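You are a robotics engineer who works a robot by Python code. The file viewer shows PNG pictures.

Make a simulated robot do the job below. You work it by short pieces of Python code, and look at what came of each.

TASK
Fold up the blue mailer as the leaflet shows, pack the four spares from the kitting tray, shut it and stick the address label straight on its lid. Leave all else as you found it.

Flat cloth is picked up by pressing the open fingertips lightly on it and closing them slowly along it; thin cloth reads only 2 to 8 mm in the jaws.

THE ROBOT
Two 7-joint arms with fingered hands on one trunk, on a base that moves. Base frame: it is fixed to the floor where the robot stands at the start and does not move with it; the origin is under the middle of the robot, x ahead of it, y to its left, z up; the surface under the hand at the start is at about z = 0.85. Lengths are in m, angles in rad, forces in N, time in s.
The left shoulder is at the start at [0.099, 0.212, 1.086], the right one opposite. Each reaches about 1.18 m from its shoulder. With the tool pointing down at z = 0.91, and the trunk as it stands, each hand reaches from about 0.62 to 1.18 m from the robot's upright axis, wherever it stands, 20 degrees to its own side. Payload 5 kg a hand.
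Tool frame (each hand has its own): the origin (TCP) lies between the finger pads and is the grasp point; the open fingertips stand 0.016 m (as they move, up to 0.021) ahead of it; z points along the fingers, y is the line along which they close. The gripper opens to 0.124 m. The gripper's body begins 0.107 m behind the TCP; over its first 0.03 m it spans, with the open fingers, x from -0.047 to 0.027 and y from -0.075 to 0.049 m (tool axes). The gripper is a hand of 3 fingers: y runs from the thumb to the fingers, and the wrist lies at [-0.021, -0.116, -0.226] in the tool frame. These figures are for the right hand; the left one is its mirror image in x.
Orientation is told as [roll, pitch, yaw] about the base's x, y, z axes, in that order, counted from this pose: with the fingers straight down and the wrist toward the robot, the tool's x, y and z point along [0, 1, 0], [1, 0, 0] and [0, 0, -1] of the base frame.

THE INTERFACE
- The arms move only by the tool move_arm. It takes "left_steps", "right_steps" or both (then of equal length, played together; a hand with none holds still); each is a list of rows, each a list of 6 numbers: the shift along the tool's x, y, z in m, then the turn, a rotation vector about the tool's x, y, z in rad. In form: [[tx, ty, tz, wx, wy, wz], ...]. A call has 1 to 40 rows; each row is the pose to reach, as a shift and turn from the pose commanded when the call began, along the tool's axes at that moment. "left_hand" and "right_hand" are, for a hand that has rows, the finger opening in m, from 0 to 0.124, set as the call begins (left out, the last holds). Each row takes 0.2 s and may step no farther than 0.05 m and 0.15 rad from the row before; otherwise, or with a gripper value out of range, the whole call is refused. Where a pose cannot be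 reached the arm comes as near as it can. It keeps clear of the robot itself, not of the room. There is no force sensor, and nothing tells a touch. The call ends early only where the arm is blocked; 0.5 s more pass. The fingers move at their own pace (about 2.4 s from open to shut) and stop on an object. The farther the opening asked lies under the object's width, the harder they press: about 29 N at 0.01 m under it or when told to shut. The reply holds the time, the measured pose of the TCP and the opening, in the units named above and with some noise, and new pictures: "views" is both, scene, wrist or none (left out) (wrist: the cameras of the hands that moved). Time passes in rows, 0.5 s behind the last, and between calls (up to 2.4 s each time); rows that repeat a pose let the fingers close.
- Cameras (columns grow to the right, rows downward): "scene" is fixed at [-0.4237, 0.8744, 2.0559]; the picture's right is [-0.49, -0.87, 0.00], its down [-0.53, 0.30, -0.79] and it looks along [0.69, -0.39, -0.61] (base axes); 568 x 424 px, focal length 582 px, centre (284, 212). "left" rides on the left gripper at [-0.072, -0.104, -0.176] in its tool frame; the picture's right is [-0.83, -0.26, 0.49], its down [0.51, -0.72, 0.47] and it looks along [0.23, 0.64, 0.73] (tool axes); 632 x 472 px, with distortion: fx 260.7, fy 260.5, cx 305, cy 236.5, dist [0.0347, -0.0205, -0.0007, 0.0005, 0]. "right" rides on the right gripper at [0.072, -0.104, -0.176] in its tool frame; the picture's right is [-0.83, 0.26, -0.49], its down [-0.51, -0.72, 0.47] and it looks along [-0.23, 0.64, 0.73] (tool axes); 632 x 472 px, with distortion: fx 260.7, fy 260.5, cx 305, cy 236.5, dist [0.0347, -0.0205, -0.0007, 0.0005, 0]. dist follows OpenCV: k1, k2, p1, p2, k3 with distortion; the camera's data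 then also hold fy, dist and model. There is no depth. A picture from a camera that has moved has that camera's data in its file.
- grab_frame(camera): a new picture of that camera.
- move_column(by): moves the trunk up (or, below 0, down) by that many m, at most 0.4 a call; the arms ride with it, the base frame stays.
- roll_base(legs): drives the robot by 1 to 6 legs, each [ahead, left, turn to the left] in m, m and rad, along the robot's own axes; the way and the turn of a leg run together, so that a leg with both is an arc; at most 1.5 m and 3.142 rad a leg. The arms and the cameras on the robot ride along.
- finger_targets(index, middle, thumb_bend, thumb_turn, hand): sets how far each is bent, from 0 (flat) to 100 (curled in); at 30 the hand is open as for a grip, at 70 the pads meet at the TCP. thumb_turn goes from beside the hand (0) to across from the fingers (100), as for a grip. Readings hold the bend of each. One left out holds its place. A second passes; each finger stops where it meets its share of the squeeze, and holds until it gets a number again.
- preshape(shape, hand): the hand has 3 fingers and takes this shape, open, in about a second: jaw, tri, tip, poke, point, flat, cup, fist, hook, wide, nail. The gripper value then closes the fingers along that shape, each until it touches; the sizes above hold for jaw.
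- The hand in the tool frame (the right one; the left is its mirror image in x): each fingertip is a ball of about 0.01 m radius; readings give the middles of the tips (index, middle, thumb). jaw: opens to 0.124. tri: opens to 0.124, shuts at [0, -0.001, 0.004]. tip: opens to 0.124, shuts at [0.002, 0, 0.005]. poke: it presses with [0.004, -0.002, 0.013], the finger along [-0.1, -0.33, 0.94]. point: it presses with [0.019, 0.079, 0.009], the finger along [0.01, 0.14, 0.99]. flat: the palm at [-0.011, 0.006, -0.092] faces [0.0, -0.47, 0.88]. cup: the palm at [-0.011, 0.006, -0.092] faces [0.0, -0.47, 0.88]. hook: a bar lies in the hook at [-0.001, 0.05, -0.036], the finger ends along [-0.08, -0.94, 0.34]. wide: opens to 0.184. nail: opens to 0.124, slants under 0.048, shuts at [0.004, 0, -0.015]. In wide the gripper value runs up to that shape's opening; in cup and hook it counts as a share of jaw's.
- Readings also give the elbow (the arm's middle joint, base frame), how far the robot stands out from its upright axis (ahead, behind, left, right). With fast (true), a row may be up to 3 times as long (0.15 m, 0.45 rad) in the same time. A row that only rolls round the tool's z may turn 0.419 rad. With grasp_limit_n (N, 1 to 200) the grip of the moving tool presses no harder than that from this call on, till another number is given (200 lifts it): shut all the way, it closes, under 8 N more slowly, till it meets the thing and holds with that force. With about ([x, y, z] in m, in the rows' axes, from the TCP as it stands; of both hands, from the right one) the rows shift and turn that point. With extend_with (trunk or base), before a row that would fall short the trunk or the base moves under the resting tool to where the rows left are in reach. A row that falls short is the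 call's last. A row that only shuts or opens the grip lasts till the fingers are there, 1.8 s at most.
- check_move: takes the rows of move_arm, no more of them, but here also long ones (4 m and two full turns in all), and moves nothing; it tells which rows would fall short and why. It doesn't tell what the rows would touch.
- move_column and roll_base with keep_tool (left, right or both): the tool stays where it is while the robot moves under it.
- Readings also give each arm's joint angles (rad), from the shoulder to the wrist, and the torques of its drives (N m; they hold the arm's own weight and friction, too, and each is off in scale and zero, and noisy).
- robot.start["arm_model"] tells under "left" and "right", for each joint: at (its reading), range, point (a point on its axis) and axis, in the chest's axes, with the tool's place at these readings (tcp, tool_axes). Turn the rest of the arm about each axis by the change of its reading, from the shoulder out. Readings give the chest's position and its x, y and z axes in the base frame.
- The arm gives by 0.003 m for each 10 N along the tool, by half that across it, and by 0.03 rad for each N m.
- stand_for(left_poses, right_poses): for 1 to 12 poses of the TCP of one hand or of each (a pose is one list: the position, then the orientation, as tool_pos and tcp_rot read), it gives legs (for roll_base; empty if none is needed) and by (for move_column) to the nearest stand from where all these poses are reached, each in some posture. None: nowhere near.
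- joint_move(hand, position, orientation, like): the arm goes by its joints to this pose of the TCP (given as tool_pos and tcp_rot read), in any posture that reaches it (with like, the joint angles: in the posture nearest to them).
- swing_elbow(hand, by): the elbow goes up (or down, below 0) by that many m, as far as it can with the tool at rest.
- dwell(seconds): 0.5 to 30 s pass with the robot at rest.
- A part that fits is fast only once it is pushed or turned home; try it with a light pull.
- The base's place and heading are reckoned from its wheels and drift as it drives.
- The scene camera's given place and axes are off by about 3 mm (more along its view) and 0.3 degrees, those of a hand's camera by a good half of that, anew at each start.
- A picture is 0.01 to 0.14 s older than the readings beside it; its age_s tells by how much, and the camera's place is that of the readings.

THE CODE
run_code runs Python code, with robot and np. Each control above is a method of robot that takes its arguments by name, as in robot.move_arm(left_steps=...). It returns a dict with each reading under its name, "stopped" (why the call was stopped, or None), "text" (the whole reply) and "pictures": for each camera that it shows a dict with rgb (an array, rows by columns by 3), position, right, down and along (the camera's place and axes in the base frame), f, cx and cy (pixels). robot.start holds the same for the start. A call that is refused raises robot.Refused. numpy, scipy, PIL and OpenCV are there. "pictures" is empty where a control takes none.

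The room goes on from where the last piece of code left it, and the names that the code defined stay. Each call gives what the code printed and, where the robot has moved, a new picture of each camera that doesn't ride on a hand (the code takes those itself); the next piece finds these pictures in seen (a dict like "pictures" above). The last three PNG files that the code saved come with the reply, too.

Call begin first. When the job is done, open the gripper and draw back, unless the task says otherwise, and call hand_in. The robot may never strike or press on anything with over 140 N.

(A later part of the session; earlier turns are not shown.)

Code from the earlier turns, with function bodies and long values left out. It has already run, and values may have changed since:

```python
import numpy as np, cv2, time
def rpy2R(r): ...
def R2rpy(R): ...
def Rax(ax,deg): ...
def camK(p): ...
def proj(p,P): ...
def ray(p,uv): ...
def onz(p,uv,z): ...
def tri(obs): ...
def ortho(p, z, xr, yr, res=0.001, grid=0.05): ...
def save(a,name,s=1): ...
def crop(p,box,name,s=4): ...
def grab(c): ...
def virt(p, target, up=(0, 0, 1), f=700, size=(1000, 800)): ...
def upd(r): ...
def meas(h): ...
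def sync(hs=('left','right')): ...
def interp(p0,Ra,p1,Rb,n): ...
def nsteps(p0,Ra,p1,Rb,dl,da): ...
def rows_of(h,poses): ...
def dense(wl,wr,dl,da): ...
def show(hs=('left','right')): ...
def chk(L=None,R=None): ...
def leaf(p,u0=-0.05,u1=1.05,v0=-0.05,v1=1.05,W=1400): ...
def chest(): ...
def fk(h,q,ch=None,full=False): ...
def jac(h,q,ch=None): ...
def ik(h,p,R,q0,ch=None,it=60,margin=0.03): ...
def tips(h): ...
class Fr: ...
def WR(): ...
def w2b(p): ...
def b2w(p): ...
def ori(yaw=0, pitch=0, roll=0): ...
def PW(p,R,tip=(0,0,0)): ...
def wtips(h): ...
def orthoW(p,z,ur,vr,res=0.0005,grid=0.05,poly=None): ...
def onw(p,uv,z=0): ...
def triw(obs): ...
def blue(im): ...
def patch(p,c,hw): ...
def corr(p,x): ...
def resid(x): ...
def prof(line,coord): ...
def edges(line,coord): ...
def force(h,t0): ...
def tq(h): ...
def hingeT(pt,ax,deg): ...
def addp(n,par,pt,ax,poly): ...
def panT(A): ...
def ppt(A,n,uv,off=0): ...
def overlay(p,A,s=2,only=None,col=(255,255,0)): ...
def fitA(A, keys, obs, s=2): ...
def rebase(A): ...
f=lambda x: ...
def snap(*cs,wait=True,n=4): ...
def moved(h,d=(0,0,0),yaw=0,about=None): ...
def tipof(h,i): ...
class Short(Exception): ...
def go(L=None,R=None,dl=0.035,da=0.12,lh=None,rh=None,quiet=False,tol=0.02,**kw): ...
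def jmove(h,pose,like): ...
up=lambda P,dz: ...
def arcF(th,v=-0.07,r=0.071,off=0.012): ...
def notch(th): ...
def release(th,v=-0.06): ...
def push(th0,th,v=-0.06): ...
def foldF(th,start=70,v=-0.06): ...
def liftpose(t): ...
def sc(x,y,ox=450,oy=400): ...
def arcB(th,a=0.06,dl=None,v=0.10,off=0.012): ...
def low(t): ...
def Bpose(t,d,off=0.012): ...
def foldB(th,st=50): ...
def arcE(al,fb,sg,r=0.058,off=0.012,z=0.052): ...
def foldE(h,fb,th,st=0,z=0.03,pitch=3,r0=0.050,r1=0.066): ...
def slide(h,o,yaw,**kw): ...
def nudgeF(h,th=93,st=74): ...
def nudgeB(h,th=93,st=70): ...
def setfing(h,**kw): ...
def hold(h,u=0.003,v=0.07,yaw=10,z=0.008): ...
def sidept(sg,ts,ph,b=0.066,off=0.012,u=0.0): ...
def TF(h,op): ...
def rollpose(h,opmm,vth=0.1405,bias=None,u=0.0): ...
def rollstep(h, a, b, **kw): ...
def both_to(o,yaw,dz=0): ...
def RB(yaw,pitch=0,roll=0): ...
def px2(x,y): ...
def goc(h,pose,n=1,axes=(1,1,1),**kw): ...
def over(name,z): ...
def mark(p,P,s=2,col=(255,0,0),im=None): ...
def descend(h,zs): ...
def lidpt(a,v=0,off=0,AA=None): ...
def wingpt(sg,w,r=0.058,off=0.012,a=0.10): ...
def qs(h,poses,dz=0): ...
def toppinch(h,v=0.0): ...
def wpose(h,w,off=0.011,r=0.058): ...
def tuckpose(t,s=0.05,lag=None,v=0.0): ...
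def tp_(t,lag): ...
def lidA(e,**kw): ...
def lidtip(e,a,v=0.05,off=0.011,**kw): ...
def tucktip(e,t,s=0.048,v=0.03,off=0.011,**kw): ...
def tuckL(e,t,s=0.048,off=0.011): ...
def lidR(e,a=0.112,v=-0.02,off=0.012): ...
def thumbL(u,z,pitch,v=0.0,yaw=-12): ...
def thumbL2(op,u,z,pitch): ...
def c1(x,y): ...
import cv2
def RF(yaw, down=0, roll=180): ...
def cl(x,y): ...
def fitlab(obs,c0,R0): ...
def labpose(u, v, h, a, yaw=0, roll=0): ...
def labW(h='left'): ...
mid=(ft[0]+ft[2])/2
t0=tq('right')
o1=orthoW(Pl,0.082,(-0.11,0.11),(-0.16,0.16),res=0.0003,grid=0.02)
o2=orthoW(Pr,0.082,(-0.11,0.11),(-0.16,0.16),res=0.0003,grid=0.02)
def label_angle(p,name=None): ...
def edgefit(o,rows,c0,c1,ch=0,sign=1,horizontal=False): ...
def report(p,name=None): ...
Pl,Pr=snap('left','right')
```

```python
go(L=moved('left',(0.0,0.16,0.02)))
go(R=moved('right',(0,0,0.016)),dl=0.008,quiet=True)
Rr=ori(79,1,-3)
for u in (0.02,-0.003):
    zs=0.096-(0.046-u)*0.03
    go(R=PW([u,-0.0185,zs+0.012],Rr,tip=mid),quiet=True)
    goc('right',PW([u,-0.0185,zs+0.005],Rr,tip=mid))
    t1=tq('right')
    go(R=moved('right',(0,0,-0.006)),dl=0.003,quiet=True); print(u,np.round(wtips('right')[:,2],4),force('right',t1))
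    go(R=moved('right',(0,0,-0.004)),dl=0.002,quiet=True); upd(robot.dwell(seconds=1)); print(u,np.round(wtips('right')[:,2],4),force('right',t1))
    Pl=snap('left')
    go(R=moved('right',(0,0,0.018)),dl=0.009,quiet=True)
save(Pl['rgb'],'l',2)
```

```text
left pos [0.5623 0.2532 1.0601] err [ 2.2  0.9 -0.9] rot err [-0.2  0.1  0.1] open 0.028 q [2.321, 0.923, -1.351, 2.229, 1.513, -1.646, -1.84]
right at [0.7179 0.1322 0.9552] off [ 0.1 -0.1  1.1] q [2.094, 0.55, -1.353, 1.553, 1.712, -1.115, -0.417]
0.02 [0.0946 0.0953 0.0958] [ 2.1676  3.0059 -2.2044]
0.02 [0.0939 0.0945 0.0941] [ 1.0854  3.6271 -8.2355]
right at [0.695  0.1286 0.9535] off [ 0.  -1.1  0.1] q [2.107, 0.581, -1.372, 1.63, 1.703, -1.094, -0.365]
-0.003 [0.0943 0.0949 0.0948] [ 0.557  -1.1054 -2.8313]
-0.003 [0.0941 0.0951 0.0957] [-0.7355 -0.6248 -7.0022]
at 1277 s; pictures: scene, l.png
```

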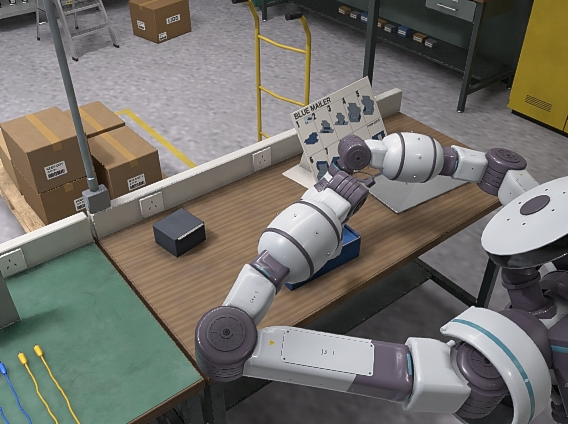

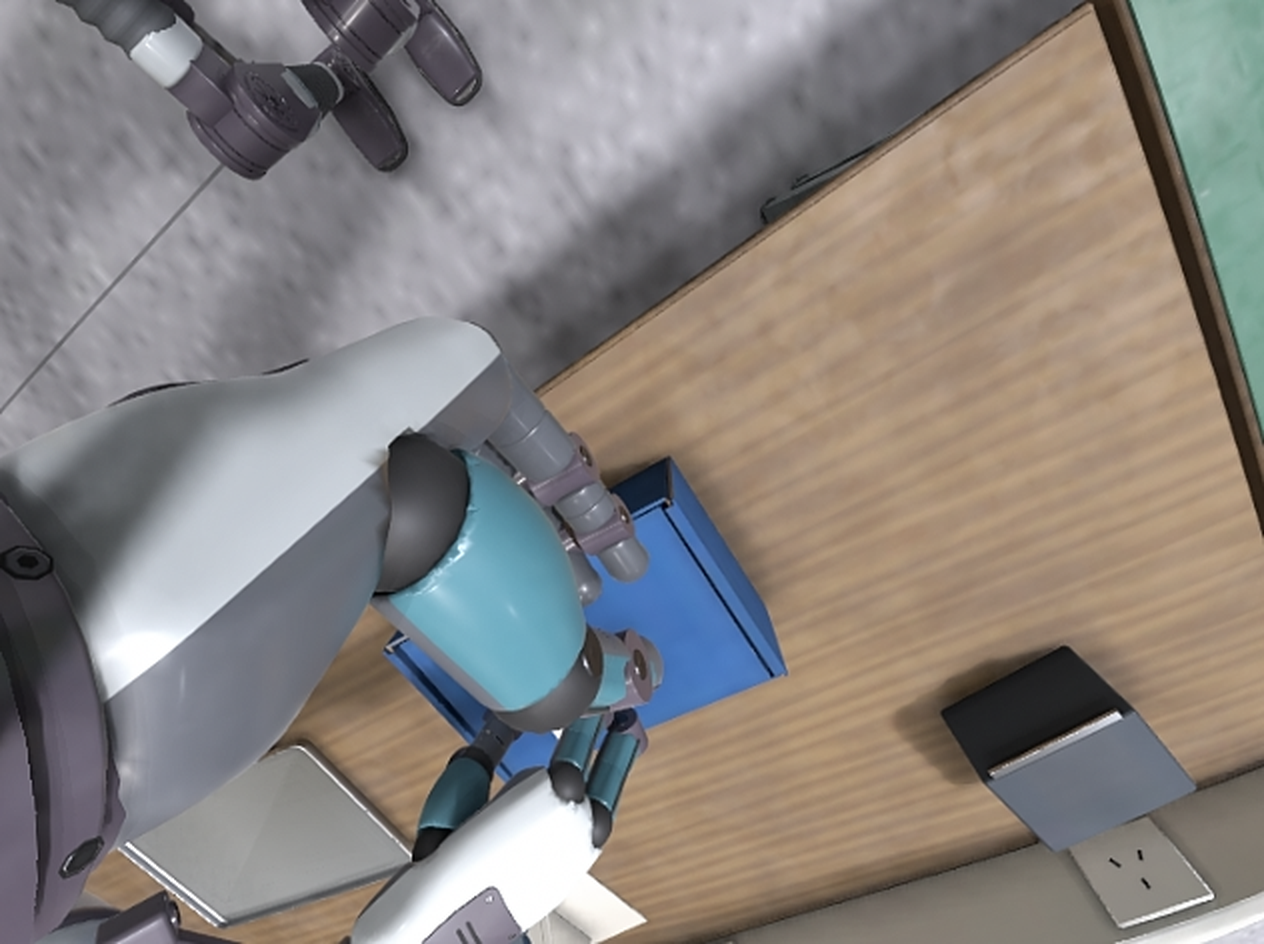

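```python
P1=np.array([0.68,0.50,1.12])
qs('left',[(P1,RF(15,25,180)),(P1,RF(15,30,135)),(P1,RF(15,35,90)),(P1,RF(15,40,45)),(P1,RF(15,50,0))])
go(L=(P1,RF(15,25,180)))
for u in (-0.026,-0.047):
    zs=0.096-(0.046-u)*0.03
    go(R=PW([u,-0.020,zs+0.012],Rr,tip=mid),quiet=True)
    goc('right',PW([u,-0.020,zs+0.005],Rr,tip=mid))
    t1=tq('right')
    go(R=moved('right',(0,0,-0.006)),dl=0.003,quiet=True); print(u,np.round(wtips('right')[:,2],4),force('right',t1))
    go(R=moved('right',(0,0,-0.004)),dl=0.002,quiet=True); upd(robot.dwell(seconds=1)); print(u,np.round(wtips('right')[:,2],4),force('right',t1))
    Pr=snap('right')
    go(R=moved('right',(0,0,0.018)),dl=0.009,quiet=True)
save(Pr['rgb'],'r',2)
```

```text
left [ 2.38  1.11 -1.41  1.83  1.38 -1.56 -2.3 ] 0.0
left [ 2.27  1.2  -1.29  1.76  1.69 -1.24 -1.87] 0.0
left [ 2.16  1.33 -1.25  1.83  1.77 -0.78 -1.3 ] 0.0
left [ 2.08  1.41 -1.27  1.99  1.02 -0.47  0.04] 0.0
left [ 1.98  1.31 -1.14  2.09  0.52 -1.02  1.13] 0.0
left pos [0.6809 0.4995 1.1193] err [ 0.9 -0.5 -0.7] rot err [-0.1  0.4 -0.2] open 0.028 q [2.321, 1.1, -1.34, 1.827, 1.368, -1.588, -2.313]
right at [0.6726 0.1279 0.9535] off [0.3 2.2 0.8] q [2.108, 0.604, -1.374, 1.698, 1.686, -1.087, -0.316]
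-0.026 [0.0939 0.0949 0.0942] [-0.8368  1.1397 -2.7768]
-0.026 [0.0932 0.0943 0.0954] [-2.7268 -0.2868 -5.2744]
right at [0.6516 0.1211 0.9524] off [ 0.2 -2.3  0.3] q [2.1, 0.632, -1.372, 1.763, 1.667, -1.08, -0.274]
-0.047 [0.0921 0.0938 0.0933] [ 2.9853  2.3323 -2.7122]
-0.047 [0.0926 0.0932 0.0935] [ 3.1965  1.1002 -8.3593]
at 1293 s; pictures: scene, r.png
```

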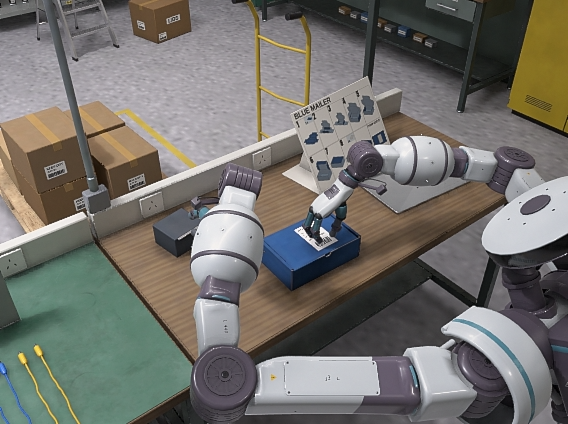

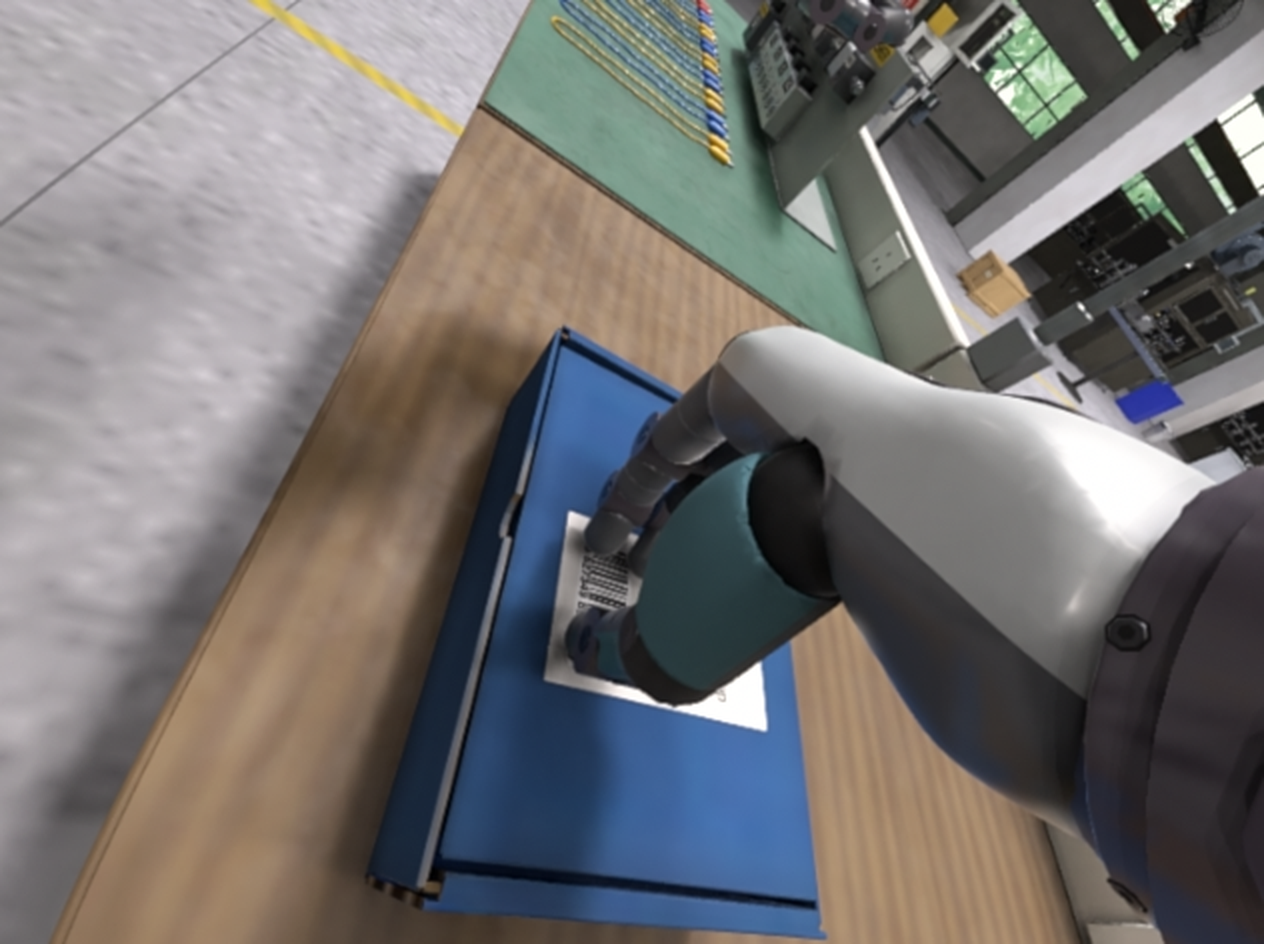

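```python
u=-0.004; zs=0.0945
go(R=PW([u,-0.020,zs+0.012],Rr,tip=mid),quiet=True)
goc('right',PW([u,-0.020,zs+0.005],Rr,tip=mid))
t1=tq('right')
go(R=moved('right',(0,0,-0.014)),dl=0.003,quiet=True); upd(robot.dwell(seconds=2)); print(u,np.round(wtips('right'),4).tolist(),force('right',t1))
go(R=moved('right',(0,0,0.0065)),dl=0.003,quiet=True); print(u,np.round(wtips('right'),4).tolist(),force('right',t1))
Pa=snap('right')
go(R=moved('right',(-0.012,0,0)),dl=0.002,quiet=True); print(u,np.round(wtips('right'),4).tolist(),force('right',t1))
Pb=snap('right')
go(R=moved('right',(0.003,0,0.02)),dl=0.007,quiet=True)
go(R=PW([0.12,-0.04,0.17],ori(85,0,0)))
Pr=snap('right')
report(Pr,'o2')
crop(Pa,(170,220,440,470),'a',4); crop(Pb,(170,220,440,470),'b',4)
```

```text
right at [0.6944 0.1285 0.9531] off [ 0.3  0.4 -0.3] q [2.112, 0.583, -1.374, 1.632, 1.707, -1.094, -0.367]
-0.004 [[-0.0026, 0.0043, 0.0936], [0.0206, 0.0, 0.0937], [-0.003, -0.0422, 0.0941]] [ -1.1624   1.8105 -16.7388]
-0.004 [[-0.0024, 0.0052, 0.0944], [0.0216, -0.0002, 0.0954], [-0.0025, -0.043, 0.0956]] [-6.8261 -4.4841 -4.0583]
-0.004 [[-0.014, 0.0016, 0.0923], [0.01, -0.003, 0.0938], [-0.0125, -0.0467, 0.0943]] [-7.0056  1.5963 -5.2988]
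right pos [0.816  0.1221 1.0176] err [ 0.7  0.9 -2.4] rot err [0.1 0.3 0. ] open 0.0255 q [2.185, 0.367, -1.297, 1.063, 1.899, -1.356, -0.775]
 label L (np.float64(2.16), np.float64(558.0), np.float64(0.34))  R (np.float64(1.65), np.float64(864.5), np.float64(0.15))  near (np.float64(-1.21), np.float64(673.4), np.float64(0.19))
 lid front (np.float64(1.95), np.float64(759.4), np.float64(7.19))  lid left (np.float64(1.3), np.float64(154.7), np.float64(0.73))
at 1307 s; pictures: scene, o2.png, a.png, b.png
```

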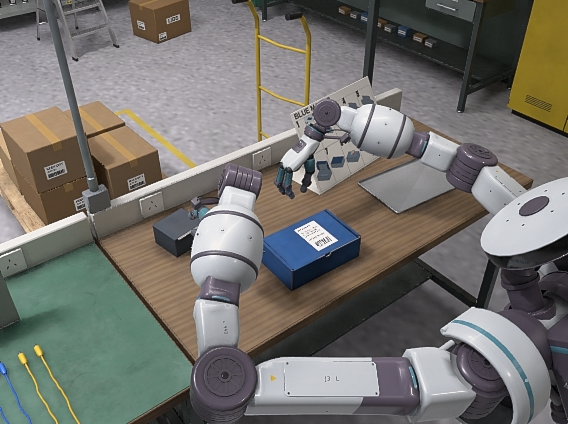

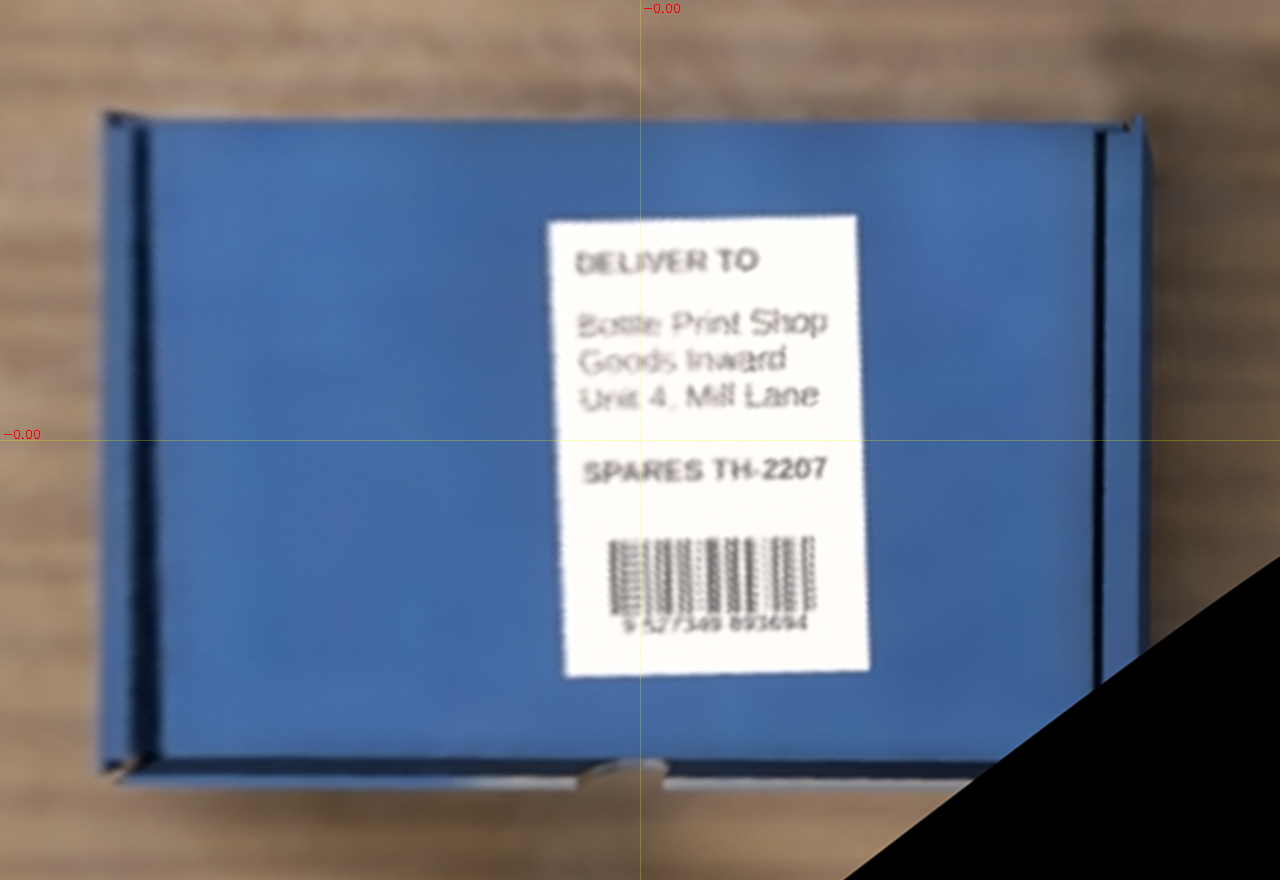

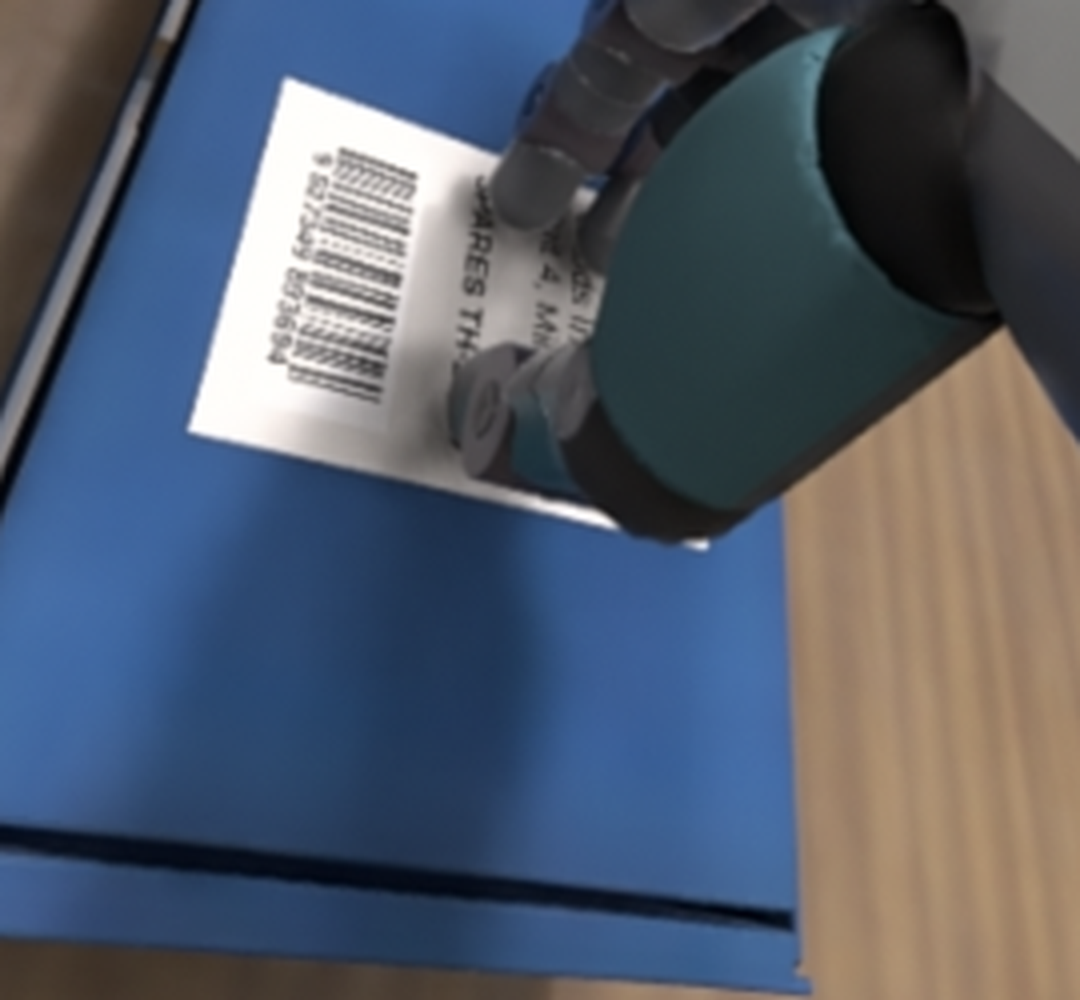

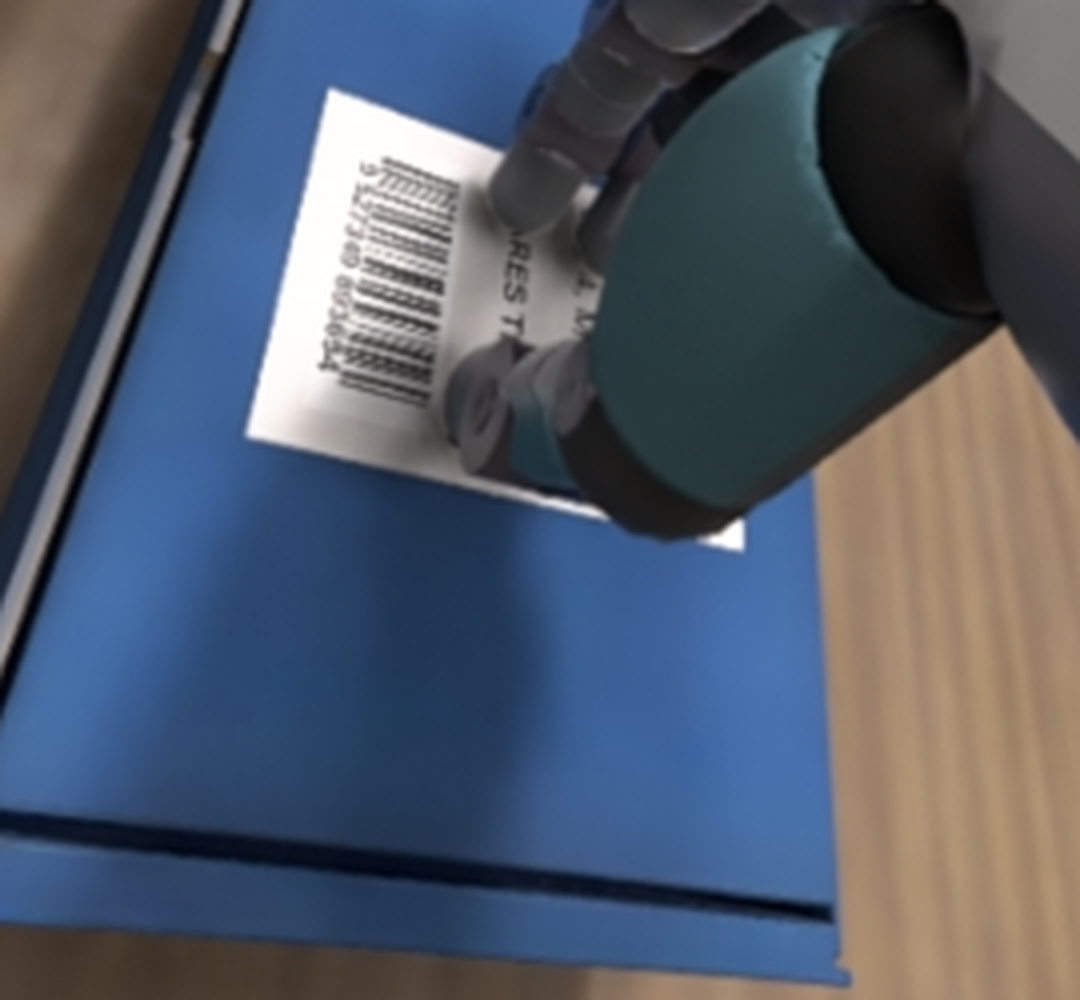

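```python
go(R=[(np.array([0.80,0.05,1.10]),RB(75,5)),(np.array([0.68,-0.14,1.10]),RB(40,10))],rh=0.1)
go(L=[(P1,RF(15,30,135)),(P1,RF(15,35,90))],lh=0.1)
go(L=[(P1,RF(15,40,45)),(P1,RF(15,50,0))])
Lf=(np.array([0.62,0.44,1.08]),RB(-15,10)); qs('left',[Lf])
go(L=Lf)
upd(robot.dwell(seconds=15))
Pl,Pr,Ps=snap('left','right','scene')
save(Pl['rgb'],'l',2); save(Pr['rgb'],'r',2)
s0=robot.start['pictures']['scene']['rgb']
save(np.concatenate([s0[60:340,80:560],Ps['rgb'][60:340,80:560]],0),'s',2)
show()
```

```text
right pos [ 0.6804 -0.1389  1.0971] err [ 0.4  1.1 -2.9] rot err [ 0.3 -0.1 -0.2] open 0.1027 q [2.204, 1.136, -1.222, 1.991, 1.489, -1.126, 0.339]
left pos [0.6795 0.5004 1.1223] err [-0.5  0.4  2.3] rot err [0.  0.1 0.3] open 0.1026 q [2.094, 1.323, -1.173, 1.829, 1.752, -0.801, -1.292]
left pos [0.6815 0.5    1.1211] err [1.5 0.  1.1] rot err [0.4 0.2 0.1] open 0.1026 q [2.004, 1.312, -1.157, 2.087, 0.527, -1.018, 1.122]
left [ 2.14  1.28 -1.17  1.93  1.46 -1.13  0.3 ] 0.0
left pos [0.6222 0.4394 1.0808] err [ 2.2 -0.6  0.8] rot err [ 0.2 -0.2  0. ] open 0.1026 q [2.108, 1.269, -1.138, 1.932, 1.45, -1.136, 0.3]
left pos [0.6218 0.4398 1.0811] err [ 1.8 -0.2  1.1] rot err [ 0.1 -0.2  0.1] open 0.1026 q [2.108, 1.269, -1.138, 1.932, 1.452, -1.136, 0.302]
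right pos [ 0.6803 -0.1388  1.0971] err [ 0.3  1.2 -2.9] rot err [ 0.1 -0.  -0.1] open 0.1027 q [2.302, 1.145, -1.332, 1.988, 1.517, -1.093, 0.337]
at 1333 s; pictures: scene, l.png, r.png, s.png
```

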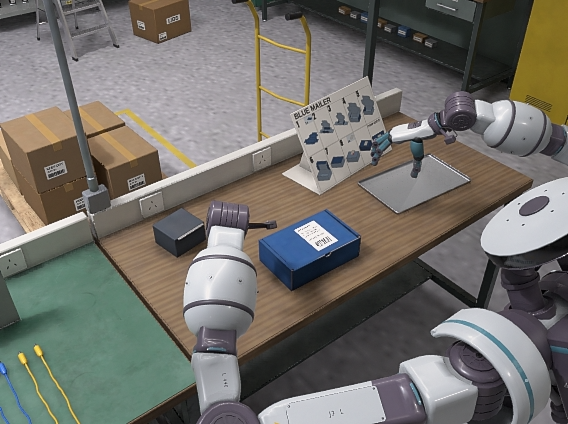

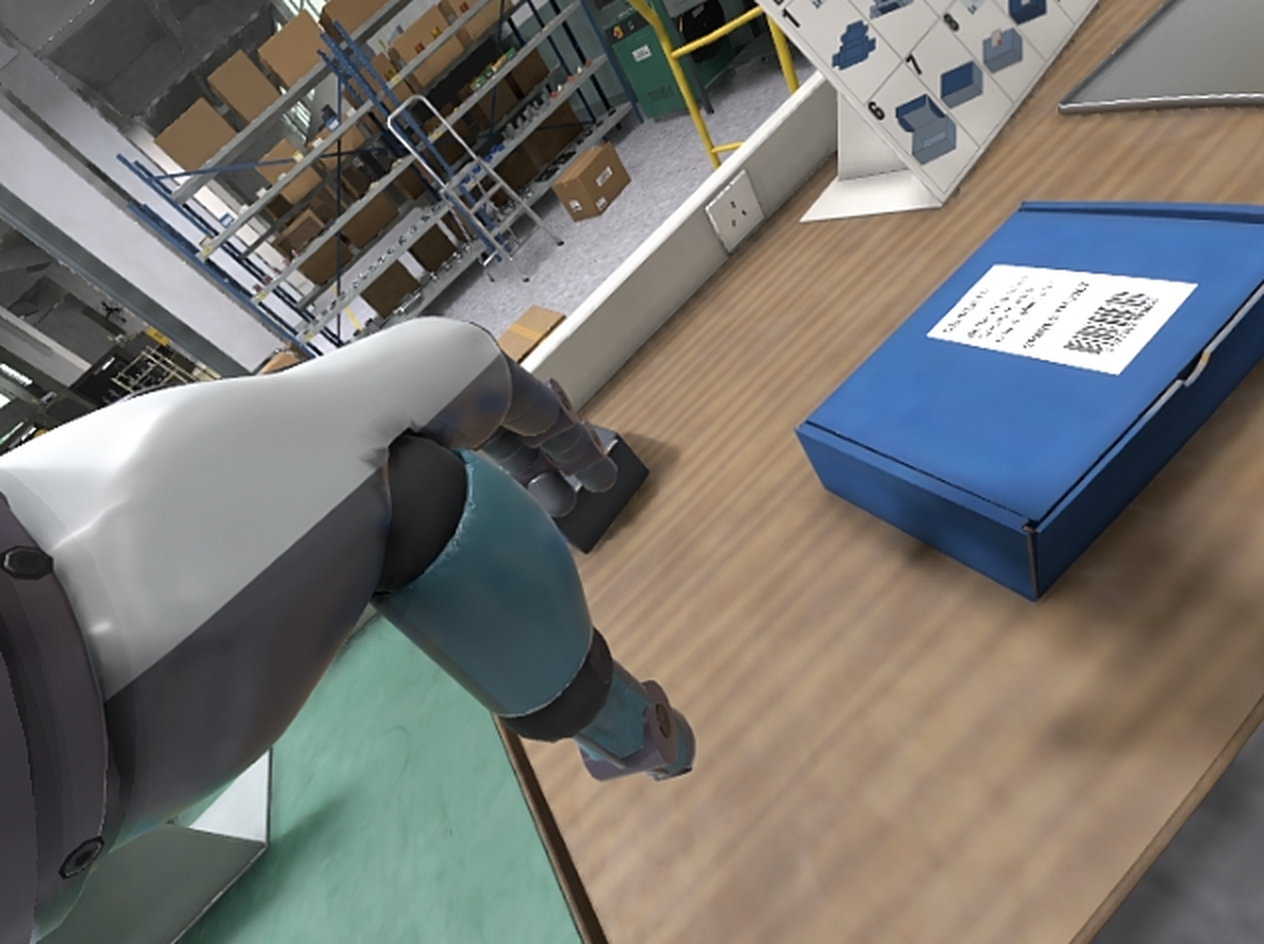

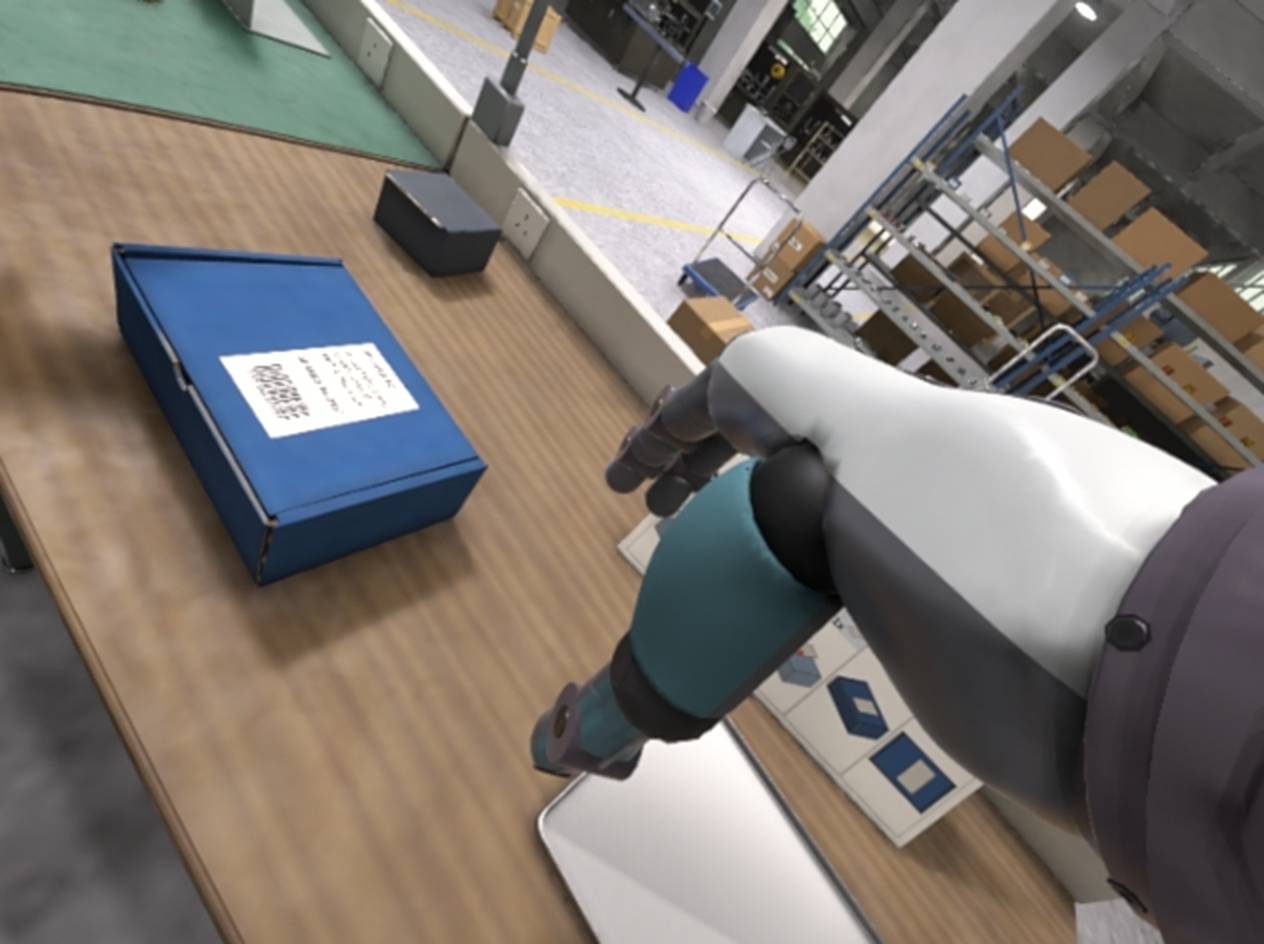

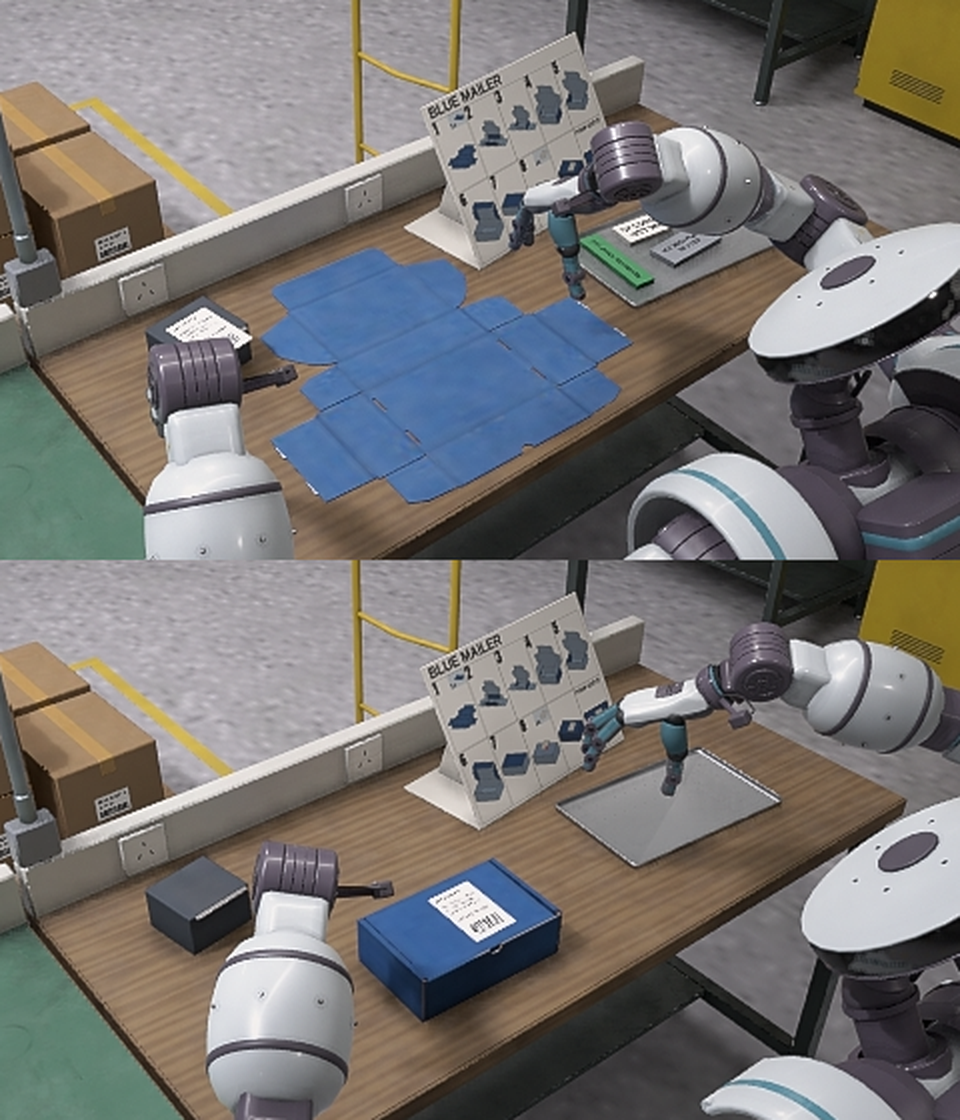

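Request:
hand_in()

```text
Handed in.
```

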